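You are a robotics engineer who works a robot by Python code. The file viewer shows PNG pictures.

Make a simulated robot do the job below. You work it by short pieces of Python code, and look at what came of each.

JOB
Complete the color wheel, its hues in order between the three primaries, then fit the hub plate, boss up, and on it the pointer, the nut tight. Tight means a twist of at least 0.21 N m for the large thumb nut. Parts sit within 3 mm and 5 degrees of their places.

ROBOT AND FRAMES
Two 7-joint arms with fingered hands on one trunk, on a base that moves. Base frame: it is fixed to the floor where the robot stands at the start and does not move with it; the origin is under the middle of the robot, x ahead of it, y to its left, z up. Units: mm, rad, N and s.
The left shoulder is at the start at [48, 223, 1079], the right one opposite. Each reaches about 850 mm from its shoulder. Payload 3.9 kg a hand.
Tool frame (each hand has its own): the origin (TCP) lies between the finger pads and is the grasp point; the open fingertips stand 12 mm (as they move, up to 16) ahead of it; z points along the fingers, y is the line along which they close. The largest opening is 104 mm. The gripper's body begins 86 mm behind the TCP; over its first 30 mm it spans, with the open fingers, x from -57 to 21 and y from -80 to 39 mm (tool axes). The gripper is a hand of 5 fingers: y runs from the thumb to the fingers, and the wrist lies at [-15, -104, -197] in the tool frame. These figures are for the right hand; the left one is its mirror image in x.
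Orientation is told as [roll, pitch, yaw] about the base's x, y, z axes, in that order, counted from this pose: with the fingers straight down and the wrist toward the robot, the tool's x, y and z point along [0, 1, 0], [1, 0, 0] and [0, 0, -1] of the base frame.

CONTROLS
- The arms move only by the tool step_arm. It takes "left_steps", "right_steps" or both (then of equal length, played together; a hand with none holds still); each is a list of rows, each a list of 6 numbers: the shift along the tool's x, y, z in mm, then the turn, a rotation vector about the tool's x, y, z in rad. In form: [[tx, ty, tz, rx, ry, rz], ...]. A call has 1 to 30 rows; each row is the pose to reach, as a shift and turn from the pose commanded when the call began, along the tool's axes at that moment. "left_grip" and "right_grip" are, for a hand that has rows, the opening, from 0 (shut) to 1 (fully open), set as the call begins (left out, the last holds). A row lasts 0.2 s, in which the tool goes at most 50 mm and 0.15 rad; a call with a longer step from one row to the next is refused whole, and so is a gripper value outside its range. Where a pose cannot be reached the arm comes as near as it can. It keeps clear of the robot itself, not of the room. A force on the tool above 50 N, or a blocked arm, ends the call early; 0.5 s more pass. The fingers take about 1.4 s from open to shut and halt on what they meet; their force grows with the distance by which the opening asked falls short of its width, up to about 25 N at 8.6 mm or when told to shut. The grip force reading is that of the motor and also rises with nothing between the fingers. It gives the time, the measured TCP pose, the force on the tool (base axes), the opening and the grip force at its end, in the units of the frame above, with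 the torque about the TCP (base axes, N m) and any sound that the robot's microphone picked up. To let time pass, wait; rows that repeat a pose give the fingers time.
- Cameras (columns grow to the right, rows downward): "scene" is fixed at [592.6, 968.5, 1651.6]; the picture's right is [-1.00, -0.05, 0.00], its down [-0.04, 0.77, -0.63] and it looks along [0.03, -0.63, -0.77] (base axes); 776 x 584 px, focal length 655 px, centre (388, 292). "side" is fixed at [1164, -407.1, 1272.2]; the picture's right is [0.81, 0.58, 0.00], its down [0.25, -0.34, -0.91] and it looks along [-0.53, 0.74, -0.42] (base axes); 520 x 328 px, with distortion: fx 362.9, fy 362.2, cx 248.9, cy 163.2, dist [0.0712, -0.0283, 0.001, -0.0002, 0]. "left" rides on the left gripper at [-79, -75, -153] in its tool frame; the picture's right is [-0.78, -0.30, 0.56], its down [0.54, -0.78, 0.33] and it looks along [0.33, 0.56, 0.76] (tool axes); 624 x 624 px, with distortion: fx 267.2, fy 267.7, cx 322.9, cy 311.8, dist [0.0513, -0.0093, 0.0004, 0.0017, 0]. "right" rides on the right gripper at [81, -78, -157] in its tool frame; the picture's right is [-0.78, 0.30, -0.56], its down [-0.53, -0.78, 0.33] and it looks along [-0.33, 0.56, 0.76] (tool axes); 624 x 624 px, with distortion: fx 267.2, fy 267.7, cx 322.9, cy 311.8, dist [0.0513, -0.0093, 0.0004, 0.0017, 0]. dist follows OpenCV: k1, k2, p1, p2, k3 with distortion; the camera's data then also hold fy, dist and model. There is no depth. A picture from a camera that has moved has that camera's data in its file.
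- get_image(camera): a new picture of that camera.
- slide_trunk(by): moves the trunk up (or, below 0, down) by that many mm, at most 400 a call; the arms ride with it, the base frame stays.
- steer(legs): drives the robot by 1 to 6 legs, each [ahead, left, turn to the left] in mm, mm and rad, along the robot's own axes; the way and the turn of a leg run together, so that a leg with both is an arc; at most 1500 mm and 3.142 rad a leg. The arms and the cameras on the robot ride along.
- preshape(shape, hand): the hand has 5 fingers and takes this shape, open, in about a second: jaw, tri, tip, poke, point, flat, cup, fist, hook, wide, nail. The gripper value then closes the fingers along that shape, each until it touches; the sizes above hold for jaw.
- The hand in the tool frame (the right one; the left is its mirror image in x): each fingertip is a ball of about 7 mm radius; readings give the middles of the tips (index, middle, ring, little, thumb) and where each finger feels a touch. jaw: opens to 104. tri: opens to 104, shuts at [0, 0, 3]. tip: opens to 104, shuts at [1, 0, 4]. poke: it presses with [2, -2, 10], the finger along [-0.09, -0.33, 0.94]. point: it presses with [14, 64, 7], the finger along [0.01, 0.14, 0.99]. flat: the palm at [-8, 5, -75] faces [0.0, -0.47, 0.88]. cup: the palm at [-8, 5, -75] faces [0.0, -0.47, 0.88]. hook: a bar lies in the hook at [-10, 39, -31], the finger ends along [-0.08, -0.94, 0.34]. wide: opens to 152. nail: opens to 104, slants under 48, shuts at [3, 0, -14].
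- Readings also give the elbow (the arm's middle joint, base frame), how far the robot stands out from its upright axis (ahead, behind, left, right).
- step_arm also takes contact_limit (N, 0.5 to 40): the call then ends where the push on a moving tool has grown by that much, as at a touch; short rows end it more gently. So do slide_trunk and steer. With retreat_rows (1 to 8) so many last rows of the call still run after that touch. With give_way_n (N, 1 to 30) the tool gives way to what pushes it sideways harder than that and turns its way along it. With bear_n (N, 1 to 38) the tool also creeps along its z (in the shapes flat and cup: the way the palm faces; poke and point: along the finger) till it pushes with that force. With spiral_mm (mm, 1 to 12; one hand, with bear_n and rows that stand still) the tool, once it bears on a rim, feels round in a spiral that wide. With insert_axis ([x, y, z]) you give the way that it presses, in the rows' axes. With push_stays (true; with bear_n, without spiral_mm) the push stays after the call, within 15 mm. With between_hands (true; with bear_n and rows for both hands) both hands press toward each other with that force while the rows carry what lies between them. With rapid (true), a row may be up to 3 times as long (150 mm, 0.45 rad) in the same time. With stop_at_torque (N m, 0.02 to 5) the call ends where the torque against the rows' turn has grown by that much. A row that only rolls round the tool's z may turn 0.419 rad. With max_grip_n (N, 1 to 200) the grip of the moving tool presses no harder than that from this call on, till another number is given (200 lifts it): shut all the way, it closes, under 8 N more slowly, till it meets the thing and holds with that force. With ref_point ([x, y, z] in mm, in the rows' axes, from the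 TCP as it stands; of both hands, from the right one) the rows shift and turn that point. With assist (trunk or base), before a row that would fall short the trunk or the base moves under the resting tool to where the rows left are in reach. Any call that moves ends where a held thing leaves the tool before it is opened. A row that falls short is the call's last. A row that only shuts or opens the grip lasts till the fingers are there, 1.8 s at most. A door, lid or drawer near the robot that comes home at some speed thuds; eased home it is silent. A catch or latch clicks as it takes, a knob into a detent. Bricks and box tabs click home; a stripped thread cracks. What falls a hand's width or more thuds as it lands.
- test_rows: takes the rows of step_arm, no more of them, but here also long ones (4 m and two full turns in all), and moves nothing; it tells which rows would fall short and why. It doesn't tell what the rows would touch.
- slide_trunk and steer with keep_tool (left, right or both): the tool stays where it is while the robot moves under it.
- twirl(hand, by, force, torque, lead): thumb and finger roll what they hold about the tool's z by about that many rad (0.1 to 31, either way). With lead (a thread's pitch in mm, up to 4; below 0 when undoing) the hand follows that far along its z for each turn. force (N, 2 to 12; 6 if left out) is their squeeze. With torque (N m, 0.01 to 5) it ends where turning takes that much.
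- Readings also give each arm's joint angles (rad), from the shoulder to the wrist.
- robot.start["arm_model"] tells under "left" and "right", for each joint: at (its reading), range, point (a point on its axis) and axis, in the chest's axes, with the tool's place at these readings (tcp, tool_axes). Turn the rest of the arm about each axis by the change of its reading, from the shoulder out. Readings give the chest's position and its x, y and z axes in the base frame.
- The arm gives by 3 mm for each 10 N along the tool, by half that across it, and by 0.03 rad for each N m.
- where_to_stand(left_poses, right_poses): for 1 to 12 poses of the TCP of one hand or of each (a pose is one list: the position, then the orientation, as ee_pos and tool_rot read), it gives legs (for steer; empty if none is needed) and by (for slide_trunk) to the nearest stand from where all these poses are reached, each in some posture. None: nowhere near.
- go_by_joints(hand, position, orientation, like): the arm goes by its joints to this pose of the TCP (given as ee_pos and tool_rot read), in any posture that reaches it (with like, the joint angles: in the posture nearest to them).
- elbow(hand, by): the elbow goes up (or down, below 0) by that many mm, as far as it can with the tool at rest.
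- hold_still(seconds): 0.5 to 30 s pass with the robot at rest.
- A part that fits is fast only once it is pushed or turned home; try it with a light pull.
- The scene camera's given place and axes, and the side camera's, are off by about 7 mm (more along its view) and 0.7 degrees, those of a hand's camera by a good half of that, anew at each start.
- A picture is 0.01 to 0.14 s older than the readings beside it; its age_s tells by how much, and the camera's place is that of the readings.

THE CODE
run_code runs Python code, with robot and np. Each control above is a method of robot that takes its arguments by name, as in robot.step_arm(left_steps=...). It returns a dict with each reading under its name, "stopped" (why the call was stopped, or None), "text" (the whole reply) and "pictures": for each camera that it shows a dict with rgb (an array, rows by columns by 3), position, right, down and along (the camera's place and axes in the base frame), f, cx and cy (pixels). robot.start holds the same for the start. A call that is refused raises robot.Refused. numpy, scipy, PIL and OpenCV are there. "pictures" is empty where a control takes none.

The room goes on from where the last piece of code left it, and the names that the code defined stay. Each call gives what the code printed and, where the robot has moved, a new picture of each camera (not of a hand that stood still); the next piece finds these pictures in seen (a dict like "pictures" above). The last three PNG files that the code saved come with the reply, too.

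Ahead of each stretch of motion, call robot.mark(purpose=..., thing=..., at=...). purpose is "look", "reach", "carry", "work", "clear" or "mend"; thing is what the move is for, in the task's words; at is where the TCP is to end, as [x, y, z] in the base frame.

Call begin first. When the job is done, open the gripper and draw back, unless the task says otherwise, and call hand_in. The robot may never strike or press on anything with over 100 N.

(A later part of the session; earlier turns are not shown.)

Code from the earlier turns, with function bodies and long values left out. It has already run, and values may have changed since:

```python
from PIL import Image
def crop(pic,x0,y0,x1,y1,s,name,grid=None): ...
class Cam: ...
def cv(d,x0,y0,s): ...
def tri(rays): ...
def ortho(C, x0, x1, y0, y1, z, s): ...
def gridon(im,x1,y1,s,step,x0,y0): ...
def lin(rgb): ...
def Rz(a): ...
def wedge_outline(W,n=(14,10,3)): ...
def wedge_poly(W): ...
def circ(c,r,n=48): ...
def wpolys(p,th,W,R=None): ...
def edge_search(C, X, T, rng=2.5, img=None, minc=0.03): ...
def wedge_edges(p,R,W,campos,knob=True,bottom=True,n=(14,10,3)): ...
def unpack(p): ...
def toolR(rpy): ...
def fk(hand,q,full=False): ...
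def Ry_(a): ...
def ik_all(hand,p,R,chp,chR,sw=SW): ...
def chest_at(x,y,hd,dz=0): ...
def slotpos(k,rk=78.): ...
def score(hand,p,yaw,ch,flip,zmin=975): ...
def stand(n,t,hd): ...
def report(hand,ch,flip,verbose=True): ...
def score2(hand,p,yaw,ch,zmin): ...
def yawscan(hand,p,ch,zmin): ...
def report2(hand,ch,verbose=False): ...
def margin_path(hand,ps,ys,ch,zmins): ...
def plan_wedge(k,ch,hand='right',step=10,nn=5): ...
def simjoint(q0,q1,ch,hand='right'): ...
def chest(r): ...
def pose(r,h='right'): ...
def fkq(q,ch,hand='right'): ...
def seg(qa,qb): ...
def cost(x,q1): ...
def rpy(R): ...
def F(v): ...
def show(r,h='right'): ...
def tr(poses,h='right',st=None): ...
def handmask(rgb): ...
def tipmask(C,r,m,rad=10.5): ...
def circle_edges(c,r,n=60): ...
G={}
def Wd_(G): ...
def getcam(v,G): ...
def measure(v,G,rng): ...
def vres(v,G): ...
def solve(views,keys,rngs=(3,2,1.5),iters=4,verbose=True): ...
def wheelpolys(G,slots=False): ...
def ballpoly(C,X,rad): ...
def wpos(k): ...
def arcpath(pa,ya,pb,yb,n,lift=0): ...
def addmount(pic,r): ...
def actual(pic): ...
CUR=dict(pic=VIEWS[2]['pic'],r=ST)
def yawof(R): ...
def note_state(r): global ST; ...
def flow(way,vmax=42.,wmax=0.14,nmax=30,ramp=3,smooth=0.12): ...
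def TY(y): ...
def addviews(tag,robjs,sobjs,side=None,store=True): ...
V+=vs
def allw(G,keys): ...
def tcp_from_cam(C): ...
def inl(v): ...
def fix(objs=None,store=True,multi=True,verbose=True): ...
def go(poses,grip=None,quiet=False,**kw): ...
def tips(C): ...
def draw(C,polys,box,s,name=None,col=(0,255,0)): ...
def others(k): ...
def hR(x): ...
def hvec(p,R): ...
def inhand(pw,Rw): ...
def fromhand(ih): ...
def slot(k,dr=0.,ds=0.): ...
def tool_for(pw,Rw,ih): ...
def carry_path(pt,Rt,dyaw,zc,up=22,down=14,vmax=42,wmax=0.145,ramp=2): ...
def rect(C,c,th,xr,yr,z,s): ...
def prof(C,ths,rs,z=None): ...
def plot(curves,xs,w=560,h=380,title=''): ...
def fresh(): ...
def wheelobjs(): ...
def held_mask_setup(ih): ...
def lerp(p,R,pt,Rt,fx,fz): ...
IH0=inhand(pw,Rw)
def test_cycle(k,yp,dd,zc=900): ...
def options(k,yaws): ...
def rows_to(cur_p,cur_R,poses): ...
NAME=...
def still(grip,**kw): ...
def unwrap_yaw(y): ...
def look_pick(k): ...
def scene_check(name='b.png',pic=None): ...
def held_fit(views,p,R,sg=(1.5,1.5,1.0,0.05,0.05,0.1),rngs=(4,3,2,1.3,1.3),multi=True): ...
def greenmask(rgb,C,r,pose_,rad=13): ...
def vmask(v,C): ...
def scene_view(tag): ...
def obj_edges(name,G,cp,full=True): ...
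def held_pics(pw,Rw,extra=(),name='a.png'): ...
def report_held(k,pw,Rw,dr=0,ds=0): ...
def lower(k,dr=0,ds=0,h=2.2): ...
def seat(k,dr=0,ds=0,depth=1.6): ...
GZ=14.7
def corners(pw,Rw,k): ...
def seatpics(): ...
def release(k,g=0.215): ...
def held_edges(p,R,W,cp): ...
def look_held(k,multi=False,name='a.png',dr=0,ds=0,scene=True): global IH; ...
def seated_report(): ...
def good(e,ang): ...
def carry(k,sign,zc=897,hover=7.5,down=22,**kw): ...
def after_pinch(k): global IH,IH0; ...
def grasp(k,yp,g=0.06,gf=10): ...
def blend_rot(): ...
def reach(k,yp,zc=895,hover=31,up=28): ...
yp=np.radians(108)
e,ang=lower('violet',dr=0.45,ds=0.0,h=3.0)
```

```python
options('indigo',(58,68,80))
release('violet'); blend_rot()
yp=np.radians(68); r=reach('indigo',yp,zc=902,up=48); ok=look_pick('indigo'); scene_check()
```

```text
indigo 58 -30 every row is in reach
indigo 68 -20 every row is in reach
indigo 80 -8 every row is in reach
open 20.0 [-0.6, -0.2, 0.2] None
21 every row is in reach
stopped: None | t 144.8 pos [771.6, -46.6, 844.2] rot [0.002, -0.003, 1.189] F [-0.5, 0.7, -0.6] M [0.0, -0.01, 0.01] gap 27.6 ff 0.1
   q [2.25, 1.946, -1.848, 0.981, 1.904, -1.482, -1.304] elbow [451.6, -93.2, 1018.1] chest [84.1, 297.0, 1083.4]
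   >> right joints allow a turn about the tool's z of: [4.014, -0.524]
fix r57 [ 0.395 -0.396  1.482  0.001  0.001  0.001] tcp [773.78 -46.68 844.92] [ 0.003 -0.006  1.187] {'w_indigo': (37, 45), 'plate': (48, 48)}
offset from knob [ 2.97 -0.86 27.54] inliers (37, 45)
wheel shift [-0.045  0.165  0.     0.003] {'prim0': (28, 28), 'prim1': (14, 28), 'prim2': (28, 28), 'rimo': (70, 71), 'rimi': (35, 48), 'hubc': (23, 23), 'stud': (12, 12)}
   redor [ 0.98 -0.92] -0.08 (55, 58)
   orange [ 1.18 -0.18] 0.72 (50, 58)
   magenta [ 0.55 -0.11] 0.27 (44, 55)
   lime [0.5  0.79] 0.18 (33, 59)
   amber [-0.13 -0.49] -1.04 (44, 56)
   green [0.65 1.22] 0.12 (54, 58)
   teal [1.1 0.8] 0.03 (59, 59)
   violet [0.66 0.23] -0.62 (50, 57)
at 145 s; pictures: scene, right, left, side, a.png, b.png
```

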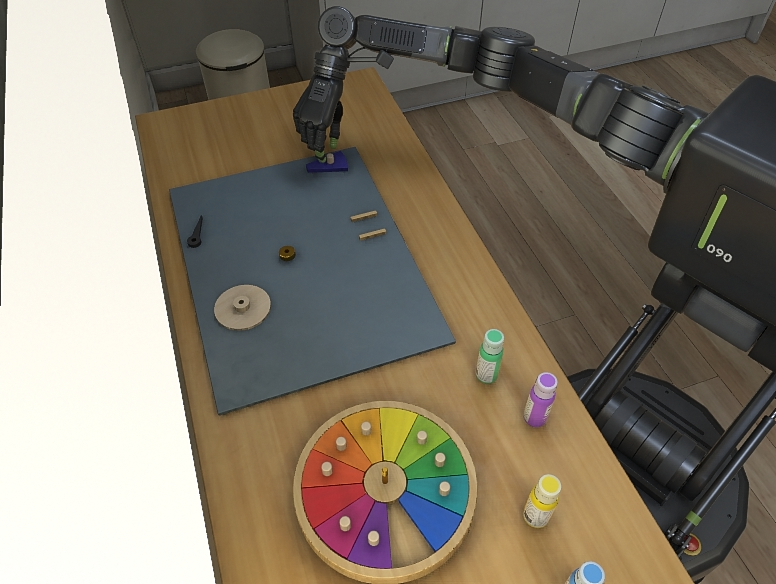

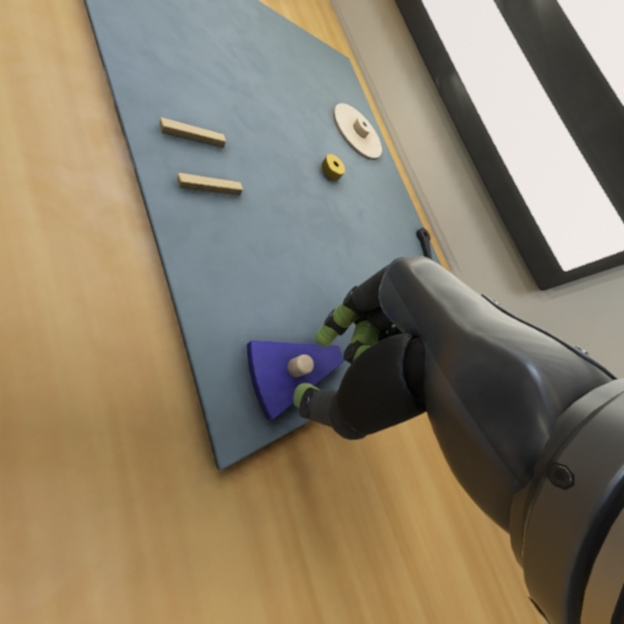

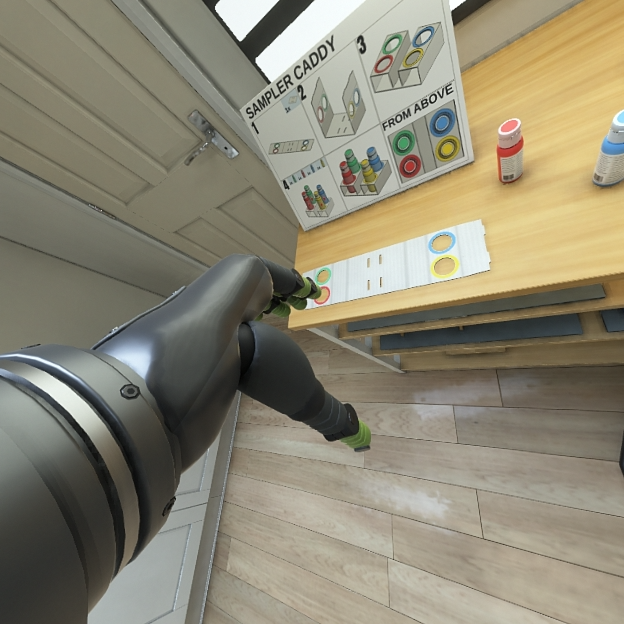

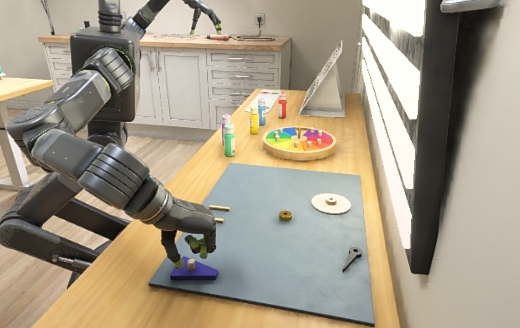

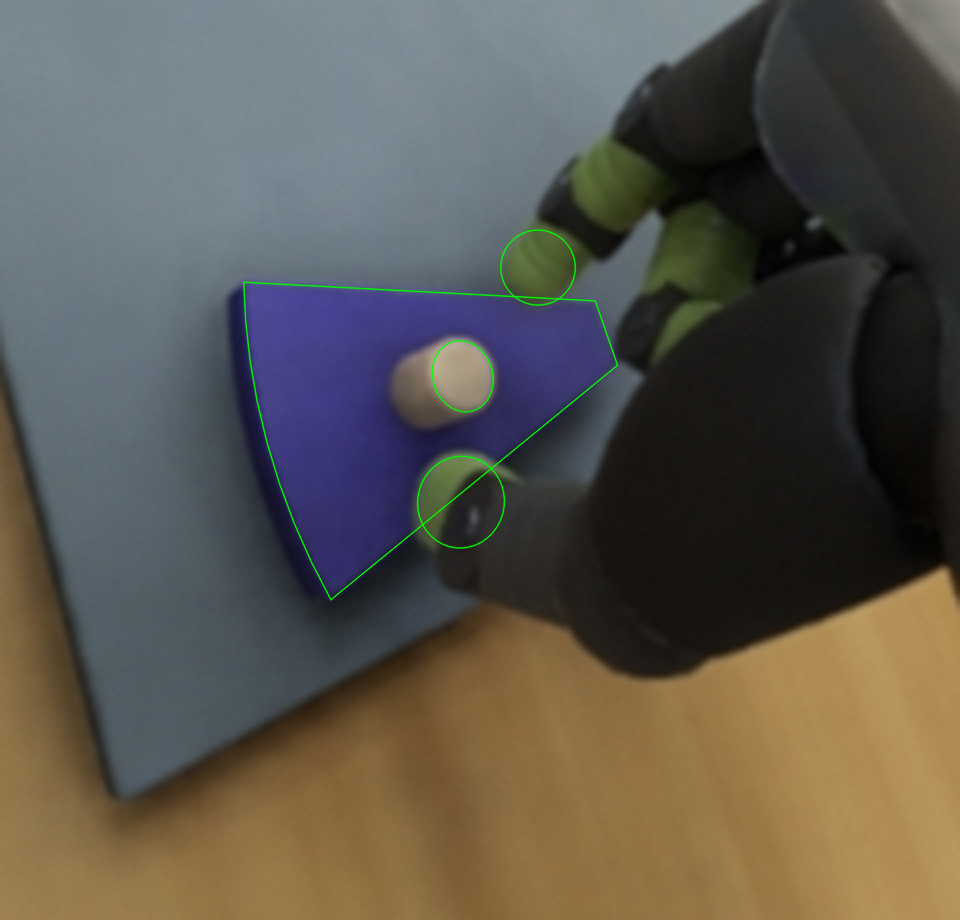

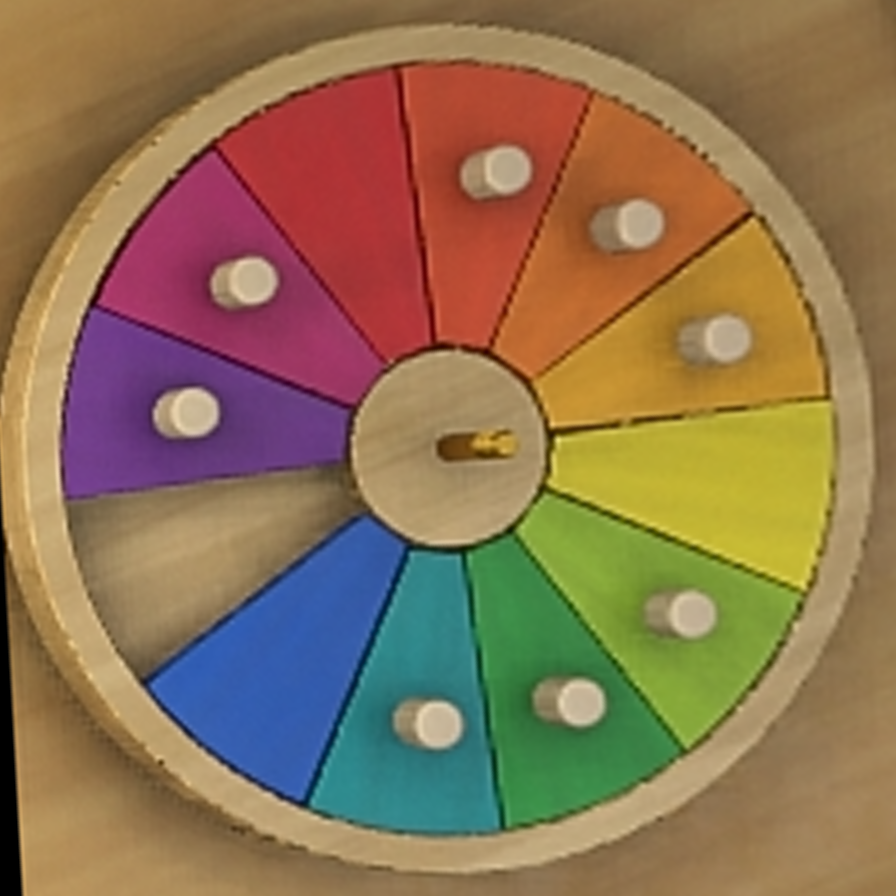

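```python
if grasp('indigo',yp): blend_rot(); e,ang=carry('indigo',-1,zc=912,down=44); seated_report()
```

```text
held [770.787 -45.835 817.406  -0.     -0.     -2.776] sd [0.117 0.108 0.256 0.001 0.001 0.004] [(42, 53)]
at knob, err [0.12 2.24 0.29] (22, 27) None
pinch 10.3 9.9 [-0.8, 0.7, 0.3] [[1.7, 6.4, 3.9], None, None, None, [0.4, -7.3, 3.1]]
held [771.389 -46.225 817.286  -0.     -0.     -2.708] sd [0.161 0.15  0.345 0.001 0.001 0.006] [(40, 47)]
IH0 [-0.2   0.45 15.46] [ 0.59 -0.41 -0.1 ] 4.1
22 -24 every row is in reach
stopped: None | t 154.0 pos [594.7, 691.6, 858.8] rot [0.002, -0.004, -0.414] F [-0.8, 0.8, -0.4] M [-0.01, 0.0, 0.0] gap 9.3 ff 8.3
   q [1.754, 0.068, -1.796, 0.909, 1.182, -1.745, 2.059] elbow [497.8, 418.2, 1096.0] chest [82.9, 298.8, 1086.6]
   >> right_touch: [[0.9, 7.0, 4.2], -, -, -, [-0.1, -7.0, 2.3]]
   >> right joints allow a turn about the tool's z of: [0.349, -2.967]
fix [594.71 691.16 859.3 ] [ 0.977  0.263  0.774 -0.003  0.001  0.004] {'s_redor': (31, 33), 's_magenta': (34, 41), 's_lime': (3, 3), 's_green': (18, 19), 's_teal': (18, 21), 's_violet': (24, 34), 'prim1': (20, 21), 'prim2': (3, 3), 'rimo': (46, 50), 'rimi': (18, 26)}
held [594.113 693.326 845.685   0.015  -0.017   1.946] sd [0.078 0.118 0.243 0.004 0.008 0.004] [(40, 51), (33, 35)]
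IH [ 1.68 -1.49 13.62] dIH [ 1.88 -1.94 -1.84] [-0.52  1.04  0.98] | err radial,side,z [ 2.97 -2.73 14.72] tilt,tilt,yaw deg [-1.22 -0.41 -1.31]
   redor [ 1.6  -1.33] -0.31
   orange [ 1.04 -0.08] 0.89
   magenta [ 0.75 -0.79] 0.07
   lime [0.76 0.23] 0.31
   amber [-0.3  -0.47] -0.87
   green [0.84 0.45] 1.15
   teal [1.43 0.66] -0.08
   violet [ 0.8  -0.18] -0.13
at 154 s; pictures: scene, right, left, side, a.png
```

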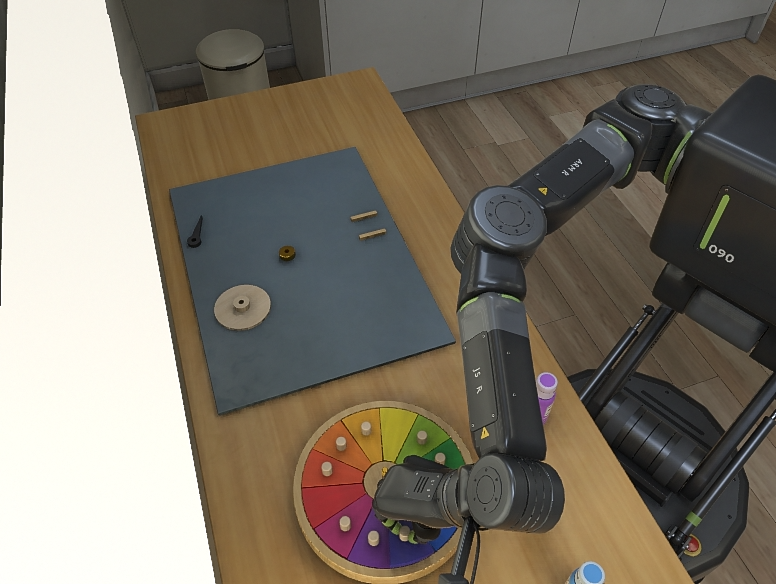

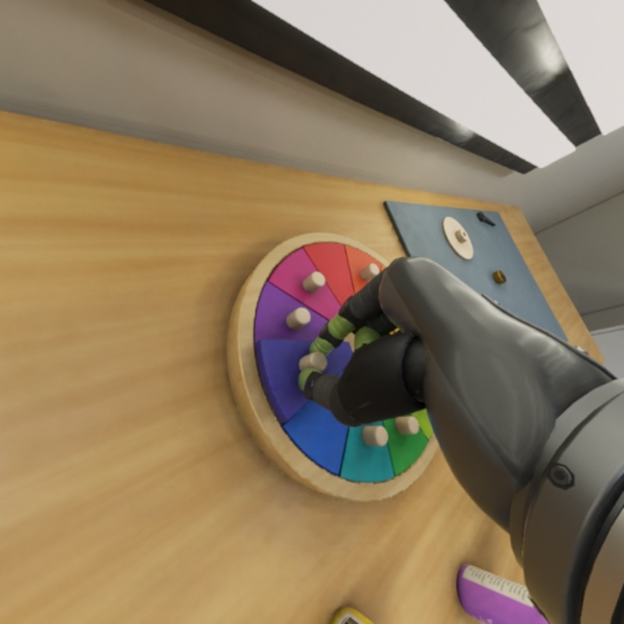

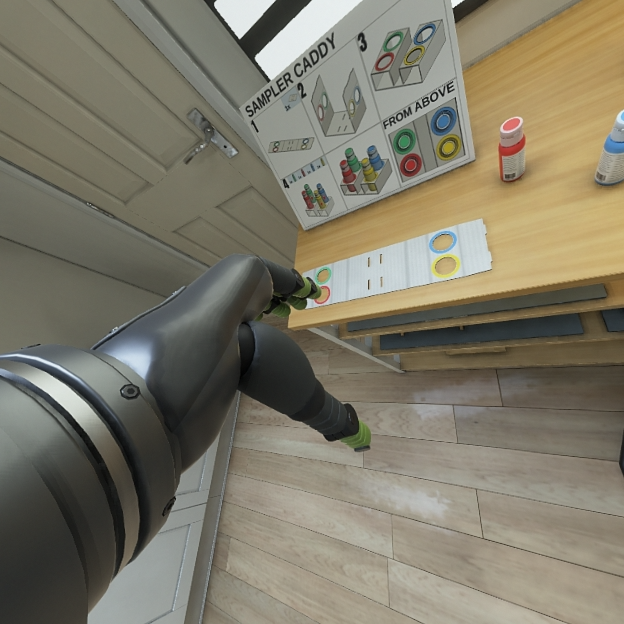

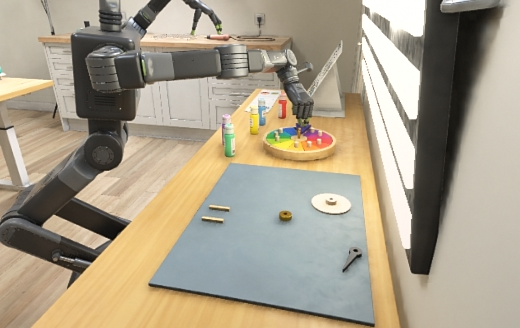

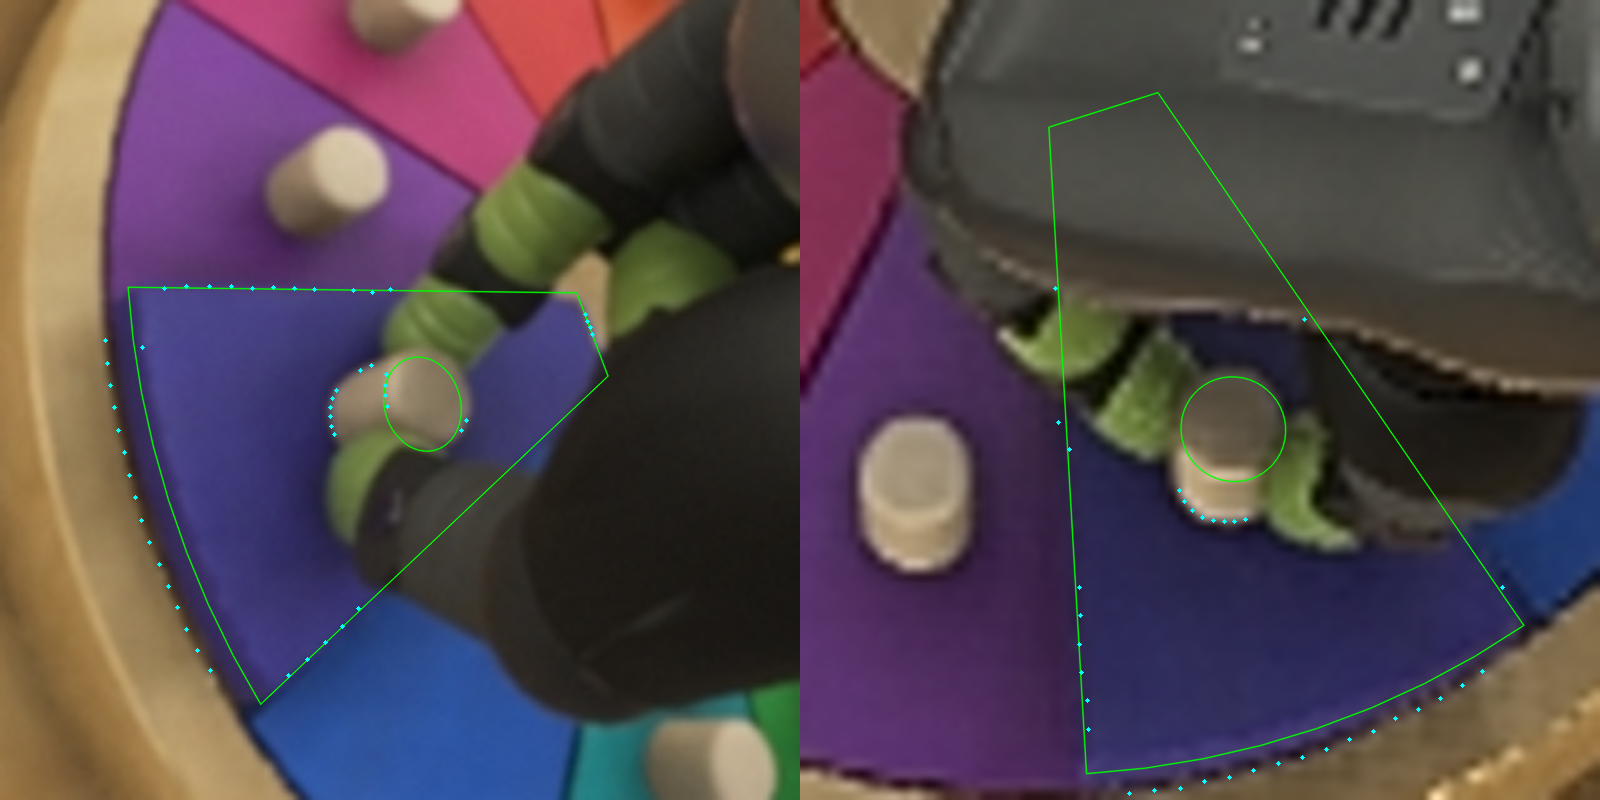

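```python
_he=held_edges; NOB=[True]
def held_edges(p,R,W,cp):
    E,T,vis=_he(p,R,W,cp); n=22*2+16+7
    if NOB[0]: vis=vis.copy(); vis[n:2*n]=False
    return E,T,vis
_es=edge_search
def edge_search(C,X,T,rng=2.5,img=None,minc=None): return _es(C,X,T,rng,img,0.017 if NOB[0] else 0.03)
vs=[CUR['view'],scene_view(CUR['view']['tag'])]
pw,Rw=held_fit(vs,*fromhand((np.array([0.6,-0.6,14.3]),IH0[1])),sg=(1.0,1.0,0.5,0.012,0.012,0.06),rngs=(2,1.3),multi=True); IH=inhand(pw,Rw); report_held('indigo',pw,Rw,0.3,0)
held_pics(pw,Rw)
c=crop(CUR['pic'],240,320,370,440,7,'b.png'); Image.fromarray(np.clip((c/255.)**0.6*300,0,255).astype(np.uint8)).save('b.png')
```

```text
held [594.508 692.32  845.677   0.028   0.01    1.959] sd [0.086 0.17  0.285 0.004 0.007 0.004] [(46, 57), (20, 23)]
IH [ 0.92 -0.73 13.63] dIH [ 1.12 -1.18 -1.84] [1.19 1.09 0.23] | err radial,side,z [ 1.99 -2.53 14.71] tilt,tilt,yaw deg [-0.08 -1.7  -0.56]
at 154 s; pictures: a.png, b.png
```

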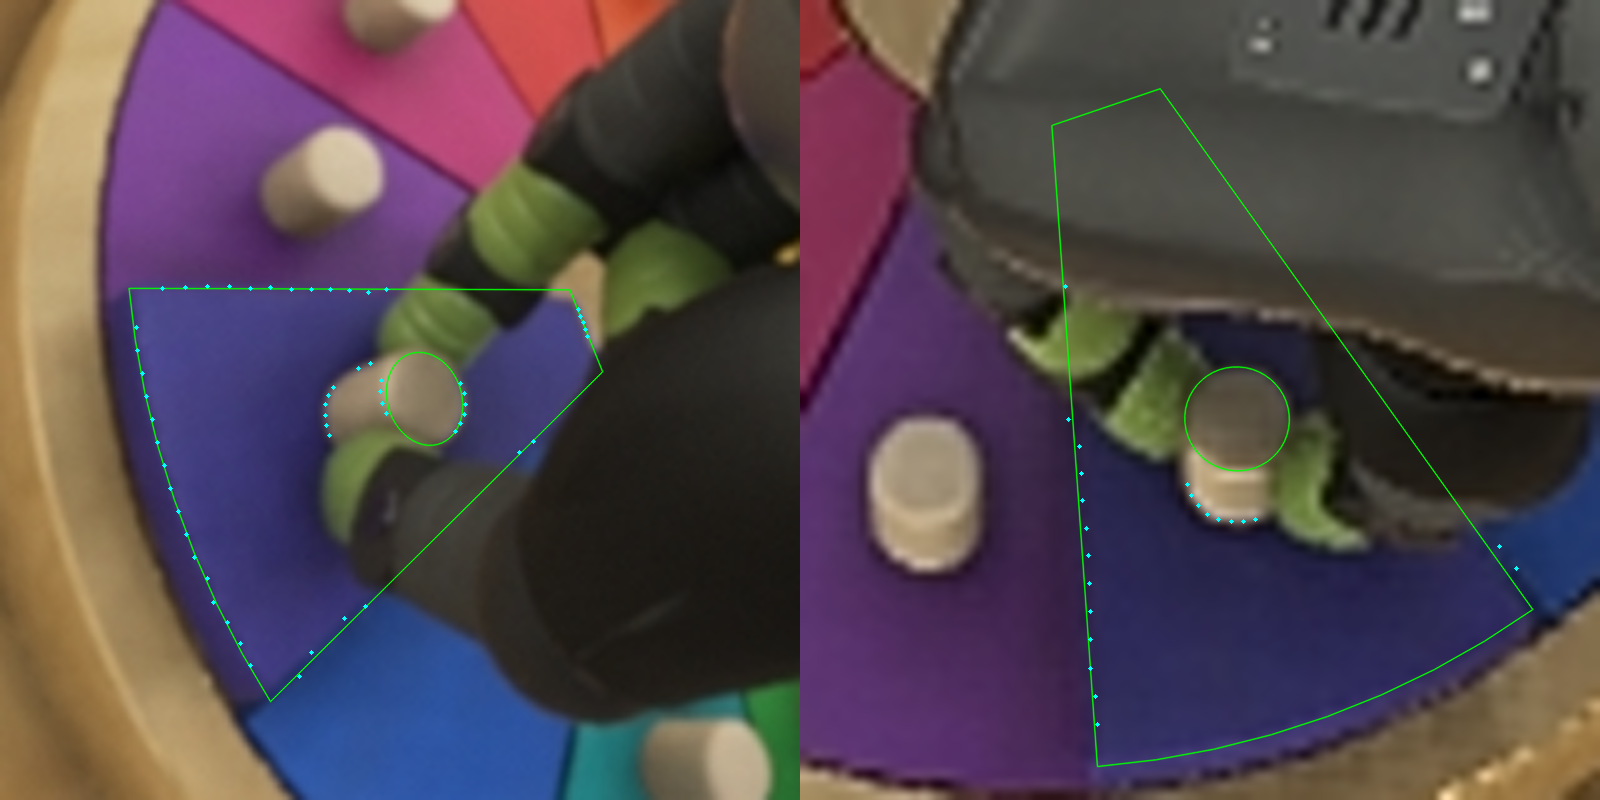

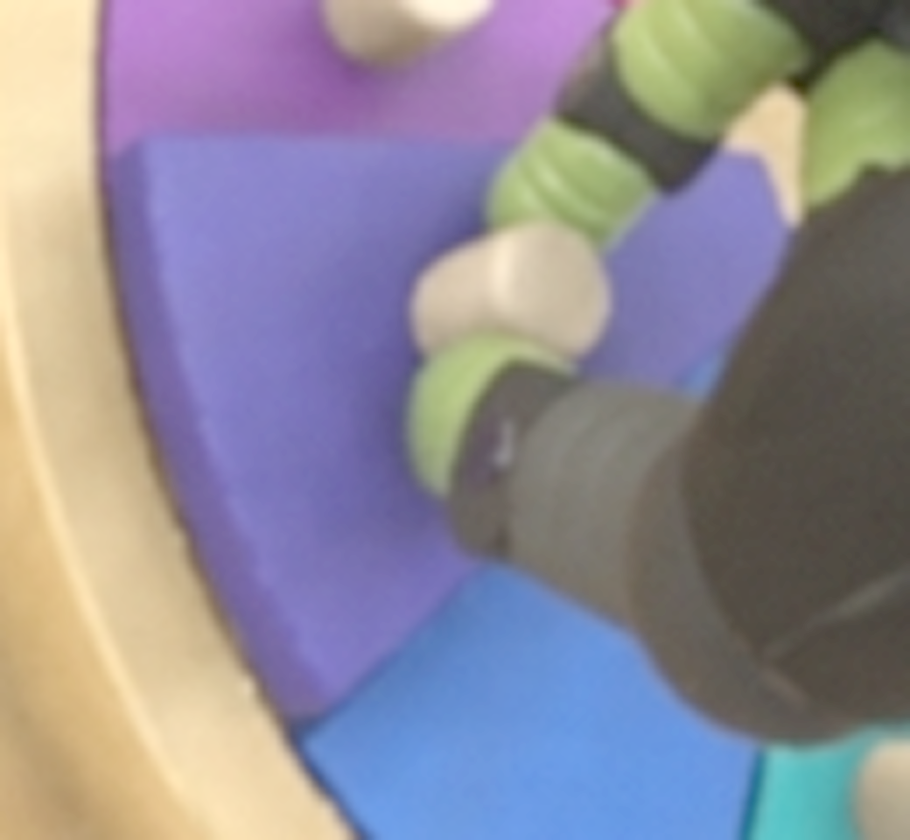

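```python
e,ang=lower('indigo',dr=0.4,ds=0.1,h=3.2)
if good(e,ang): r=seat('indigo',dr=0.4,ds=0.1,depth=0.7)
else: seatpics()
```

```text
lower None [-0.5, -0.4, -0.2] 7.8
fix [593.14 689.25 857.42] [ 0.56  -0.474  0.201 -0.003  0.001  0.005] {'s_redor': (33, 37), 's_orange': (2, 4), 's_magenta': (35, 42), 's_lime': (4, 4), 's_green': (16, 16), 's_teal': (14, 16), 's_violet': (24, 34), 'prim1': (21, 22), 'prim2': (3, 3), 'rimo': (47, 48), 'rimi': (20, 29)}
held [593.054 690.151 843.762   0.001   0.005   1.959] sd [0.078 0.135 0.209 0.003 0.005 0.004] [(47, 59), (26, 28)]
IH [ 1.06 -0.79 13.63] dIH [ 1.26 -1.24 -1.83] [1.48 1.21 0.55] | err radial,side,z [ 0.21 -0.4  12.8 ] tilt,tilt,yaw deg [ 0.21 -0.17 -0.56]
seat stopped in row 6 (right hand): the force on the tool changed by as much as was asked; the commanded pose now lies on the row's line, as far along as the tool got [0.1, -0.7, 0.8] [0.02, -0.02, 0.03] 6.7 height over seat 0.17
IH [ 1.06 -0.79 13.63] dIH [ 1.26 -1.24 -1.83] [1.48 1.21 0.55] | err radial,side,z [0.54 0.07 0.17] tilt,tilt,yaw deg [ 0.26 -0.11 -0.07]
at 157 s; pictures: scene, right, side, a.png, b.png
```

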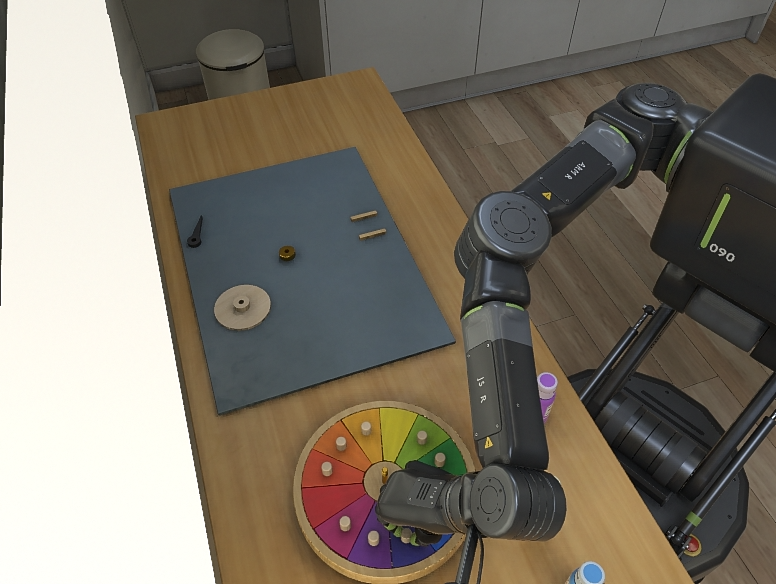

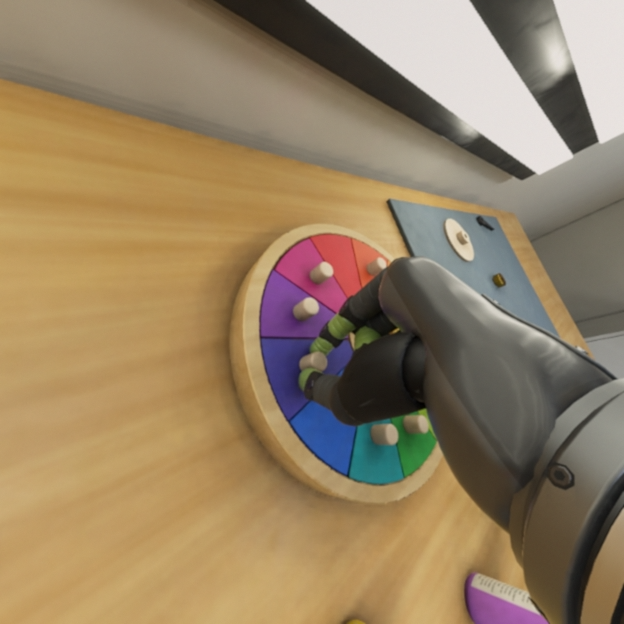

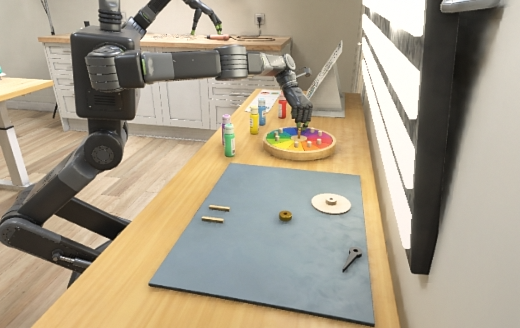

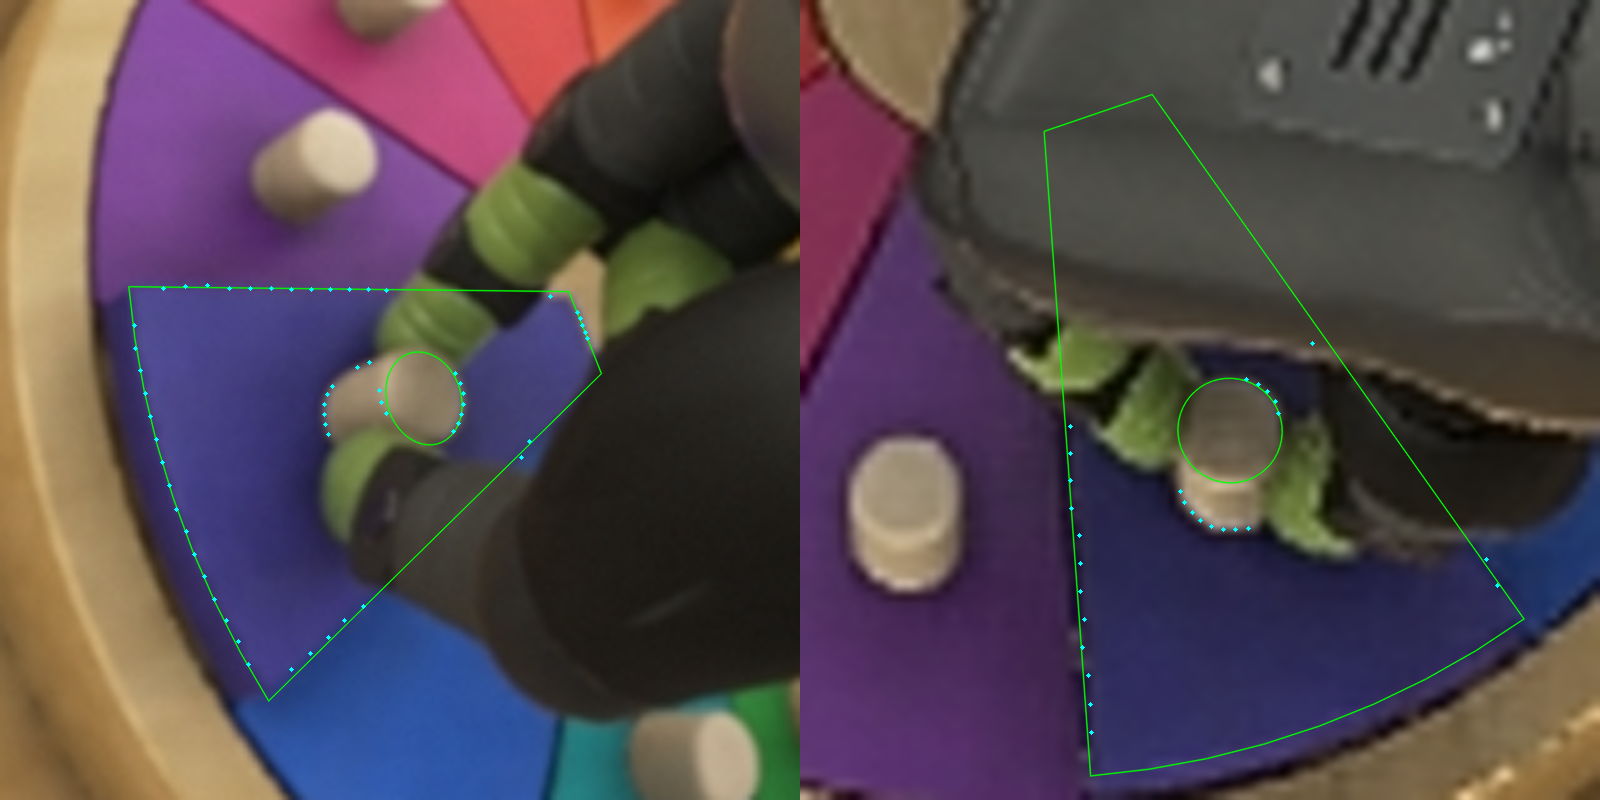

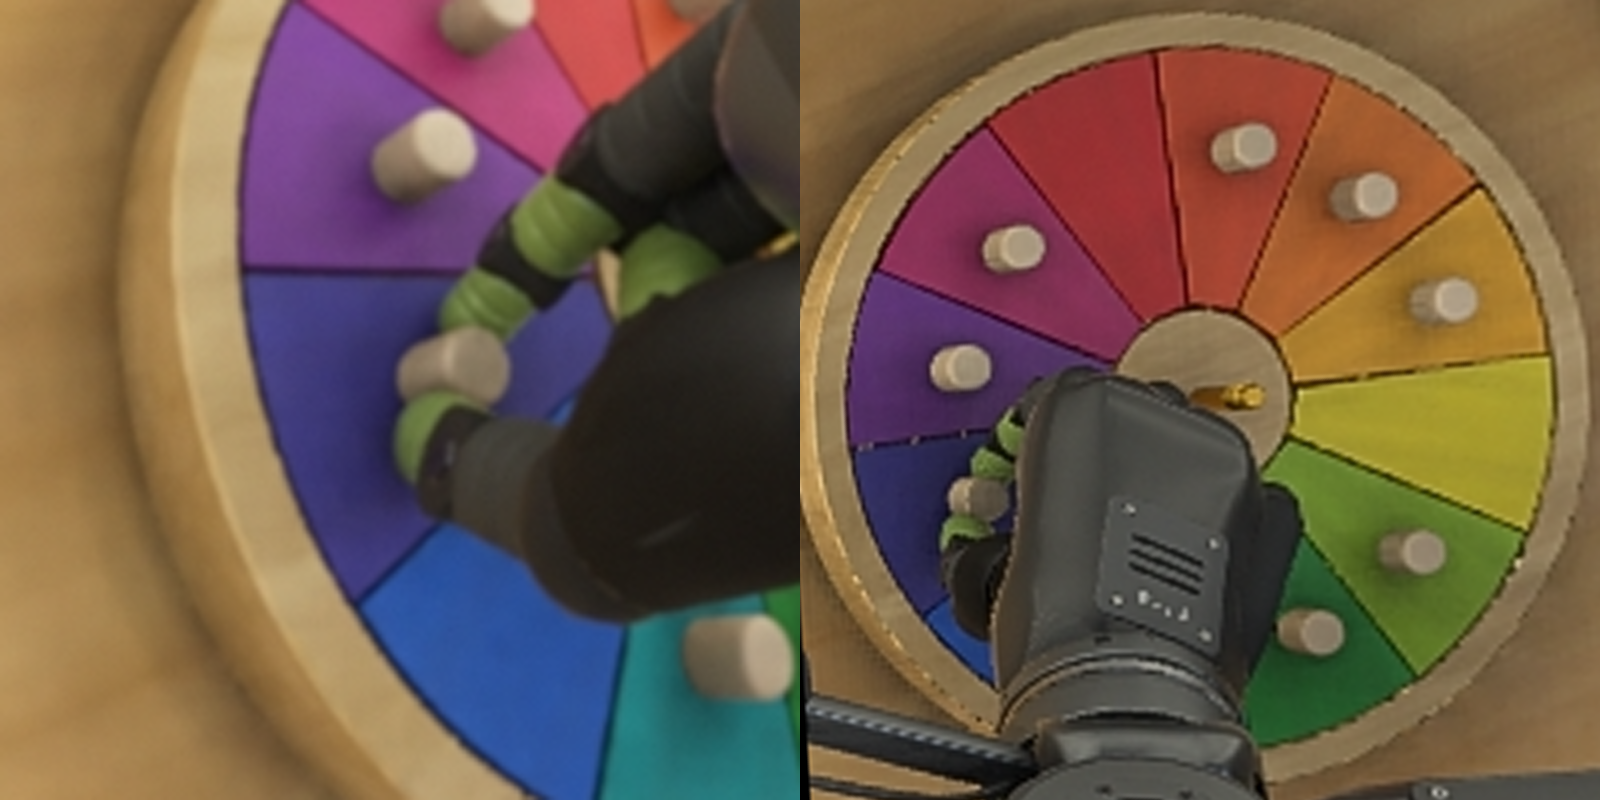

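```python
NOB[0]=False
VT={v['tag']:v for v in V if v['cam']=='right'}
def patch(v,X,h,s,polys=()):
    C=getcam(v,G); uv=C.proj(np.array(X,float)).astype(int); x0=int(np.clip(uv[0]-h,0,C.rgb.shape[1]-2*h)); y0=int(np.clip(uv[1]-h,0,C.rgb.shape[0]-2*h))
    return draw(C,list(polys),(x0,y0,x0+2*h,y0+2*h),s)
pc_=np.r_[G['plate'][:2],822]; nc_=np.array([817.,204,818]); pt_=np.array([988.,170,812]); sc_=G['wheel'][:3]+[0,0,18]
Image.fromarray(np.vstack([np.hstack([patch(VT['r6'],pc_,50,5),patch(VT['r18'],pc_,50,5),patch(VT['r2'],pc_,50,5)]),np.hstack([patch(VT['r18'],nc_,50,5),patch(VT['r45'],nc_,50,5),patch(VT['r39'],nc_,50,5)])])).save('a.png')
Image.fromarray(np.vstack([np.hstack([patch(VT['r25'],pt_,100,4),patch(VT['r26'],pt_+[0,20,0],50,8)]),np.hstack([patch(VT['r11'],sc_,40,10),patch(VT['r44'] if 'r44' in VT else VT['r43'],sc_,40,10)])])).save('b.png')
print(list(VT))
```

```text
['r0', 'r1', 'r2', 'r3', 'r4', 'r5', 'r6', 'r7', 'r8', 'r9', 'r10', 'r11', 'r12', 'r13', 'r14', 'r15', 'r16', 'r17', 'r18', 'r19', 'r20', 'r21', 'r22', 'r23', 'r24', 'r25', 'r26', 'r27', 'r28', 'r29', 'r30', 'r31', 'r32', 'r33', 'r34', 'r35', 'r36', 'r37', 'r38', 'r39', 'r40', 'r41', 'r42', 'r43', 'r44', 'r45', 'r46', 'r47', 'r48', 'r49', 'r50', 'r51', 'r52', 'r53', 'r54', 'r55', 'r56', 'r57', 'r58', 'r59', 'r60', 'r61', 'r62']
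at 157 s; pictures: a.png, b.png
```

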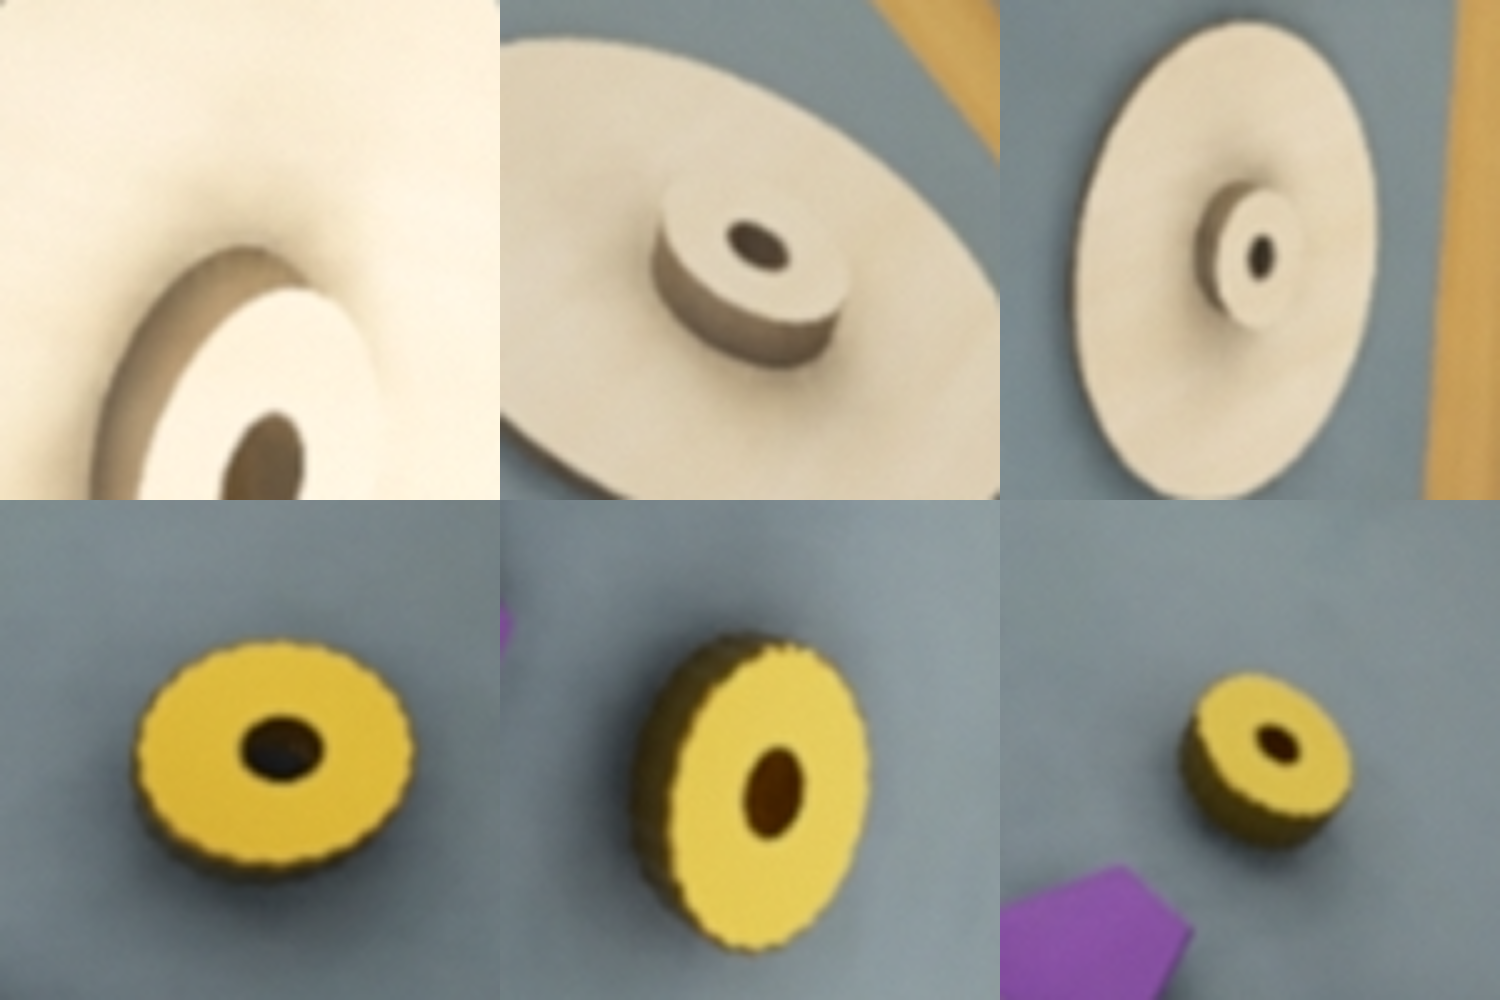

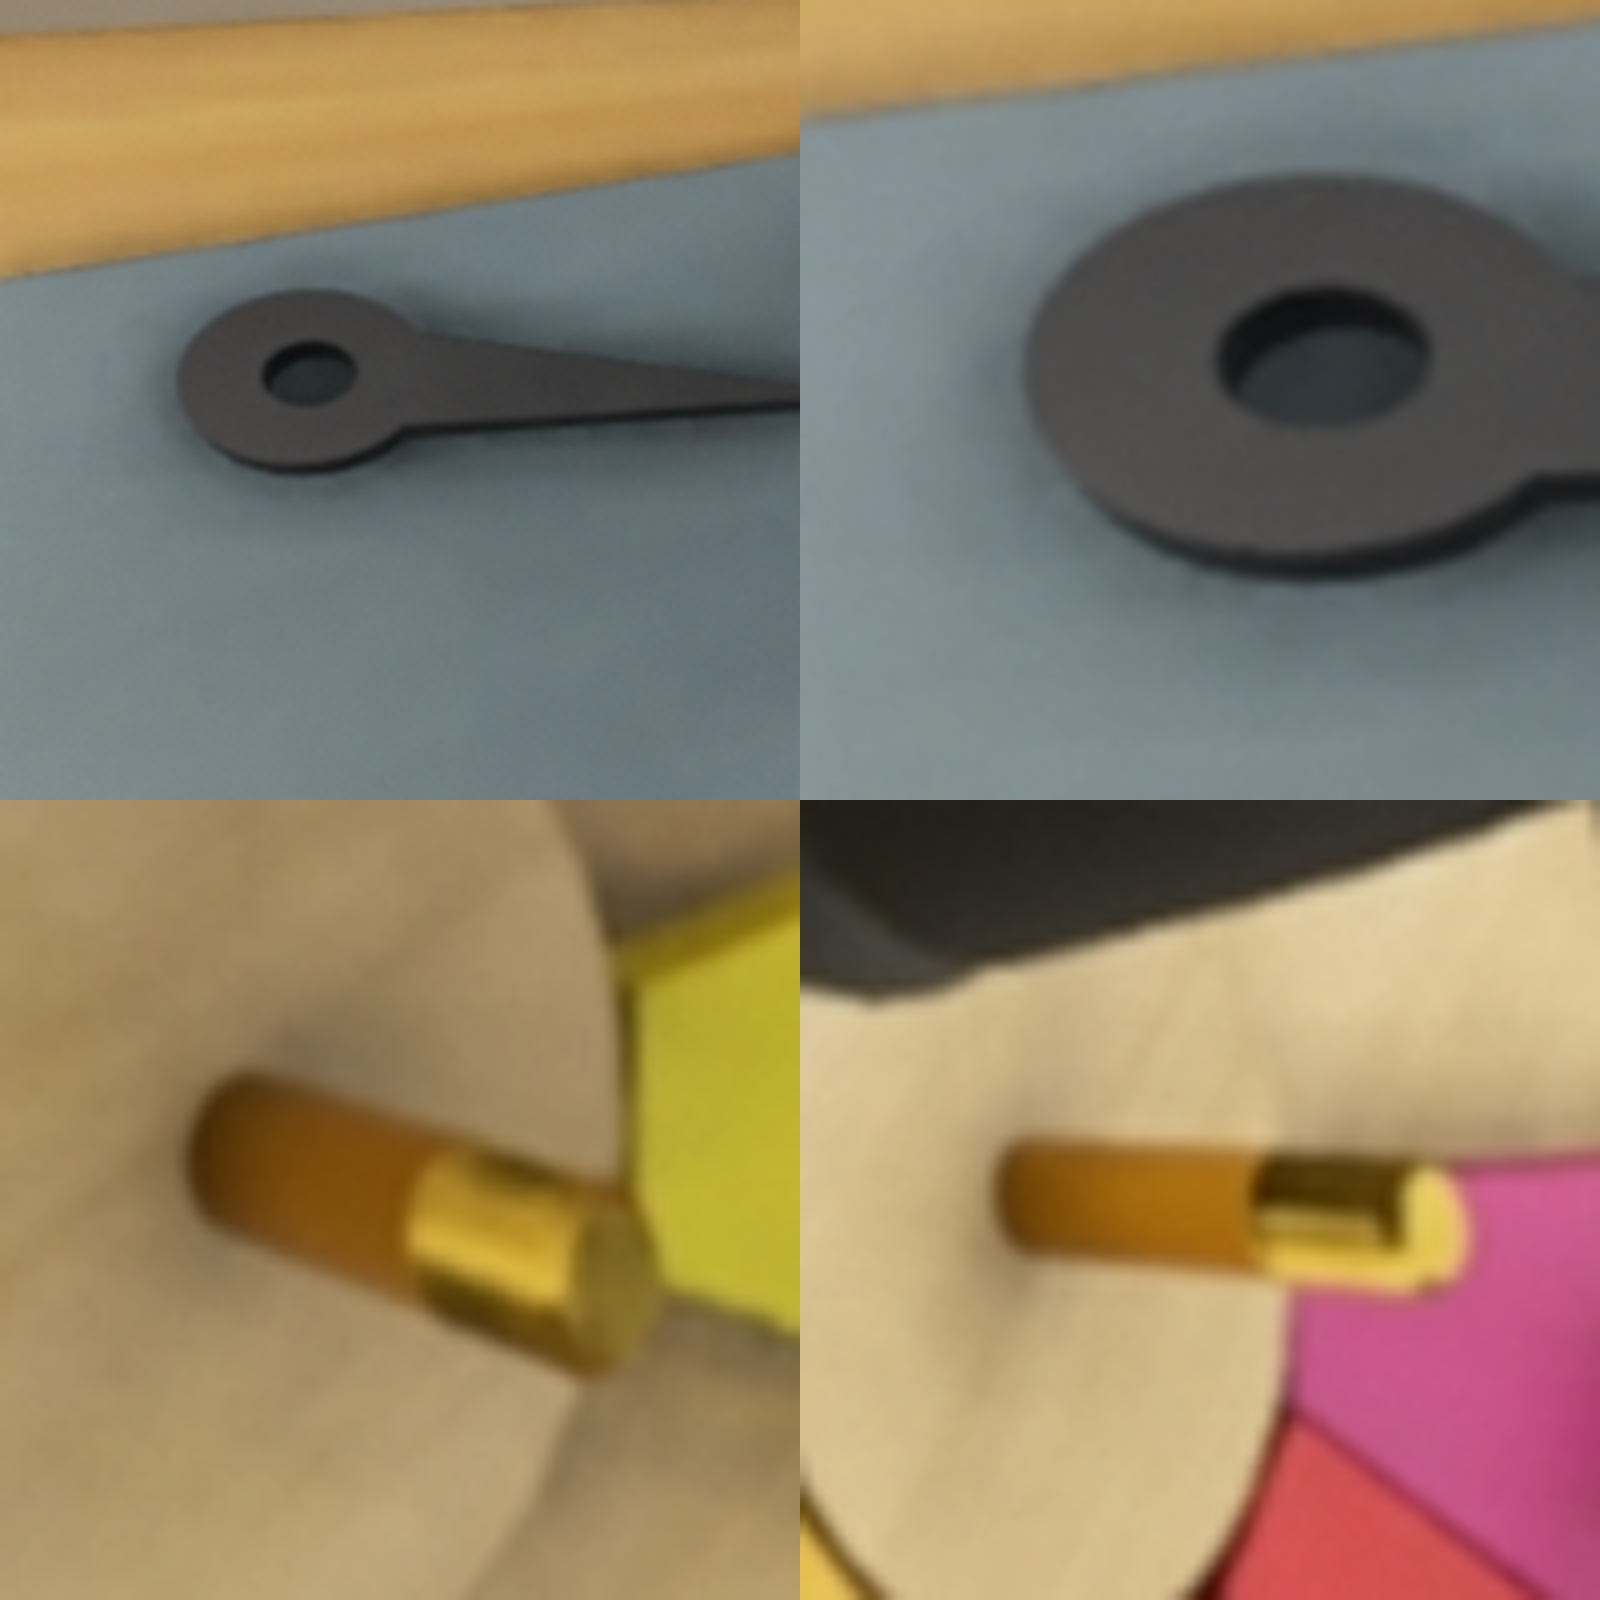

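```python
import inspect
from PIL import Image
def row(ims,name):
    H=max(i.shape[0] for i in ims)
    ims=[np.pad(i,((0,H-i.shape[0]),(0,4),(0,0))) for i in ims]
    Image.fromarray(np.hstack(ims)).save(name)
a=patch(VT['r6'],np.array([875.8,321,815]),55,5); print(type(a), getattr(a,'shape',None))
row([patch(VT[k],np.array([875.8,321,815]),55,5) for k in ['r6','r18','r2']],'a.png')
row([patch(VT[k],np.array([818,204,815.]),25,10) for k in ['r18','r45','r39']],'b.png')
row([patch(VT[k],np.array([985,165,812.]),60,5) for k in ['r25','r26','r18']],'c.png')
```

```text
<class 'numpy.ndarray'> (550, 550, 3)
at 157 s; pictures: a.png, b.png, c.png
```

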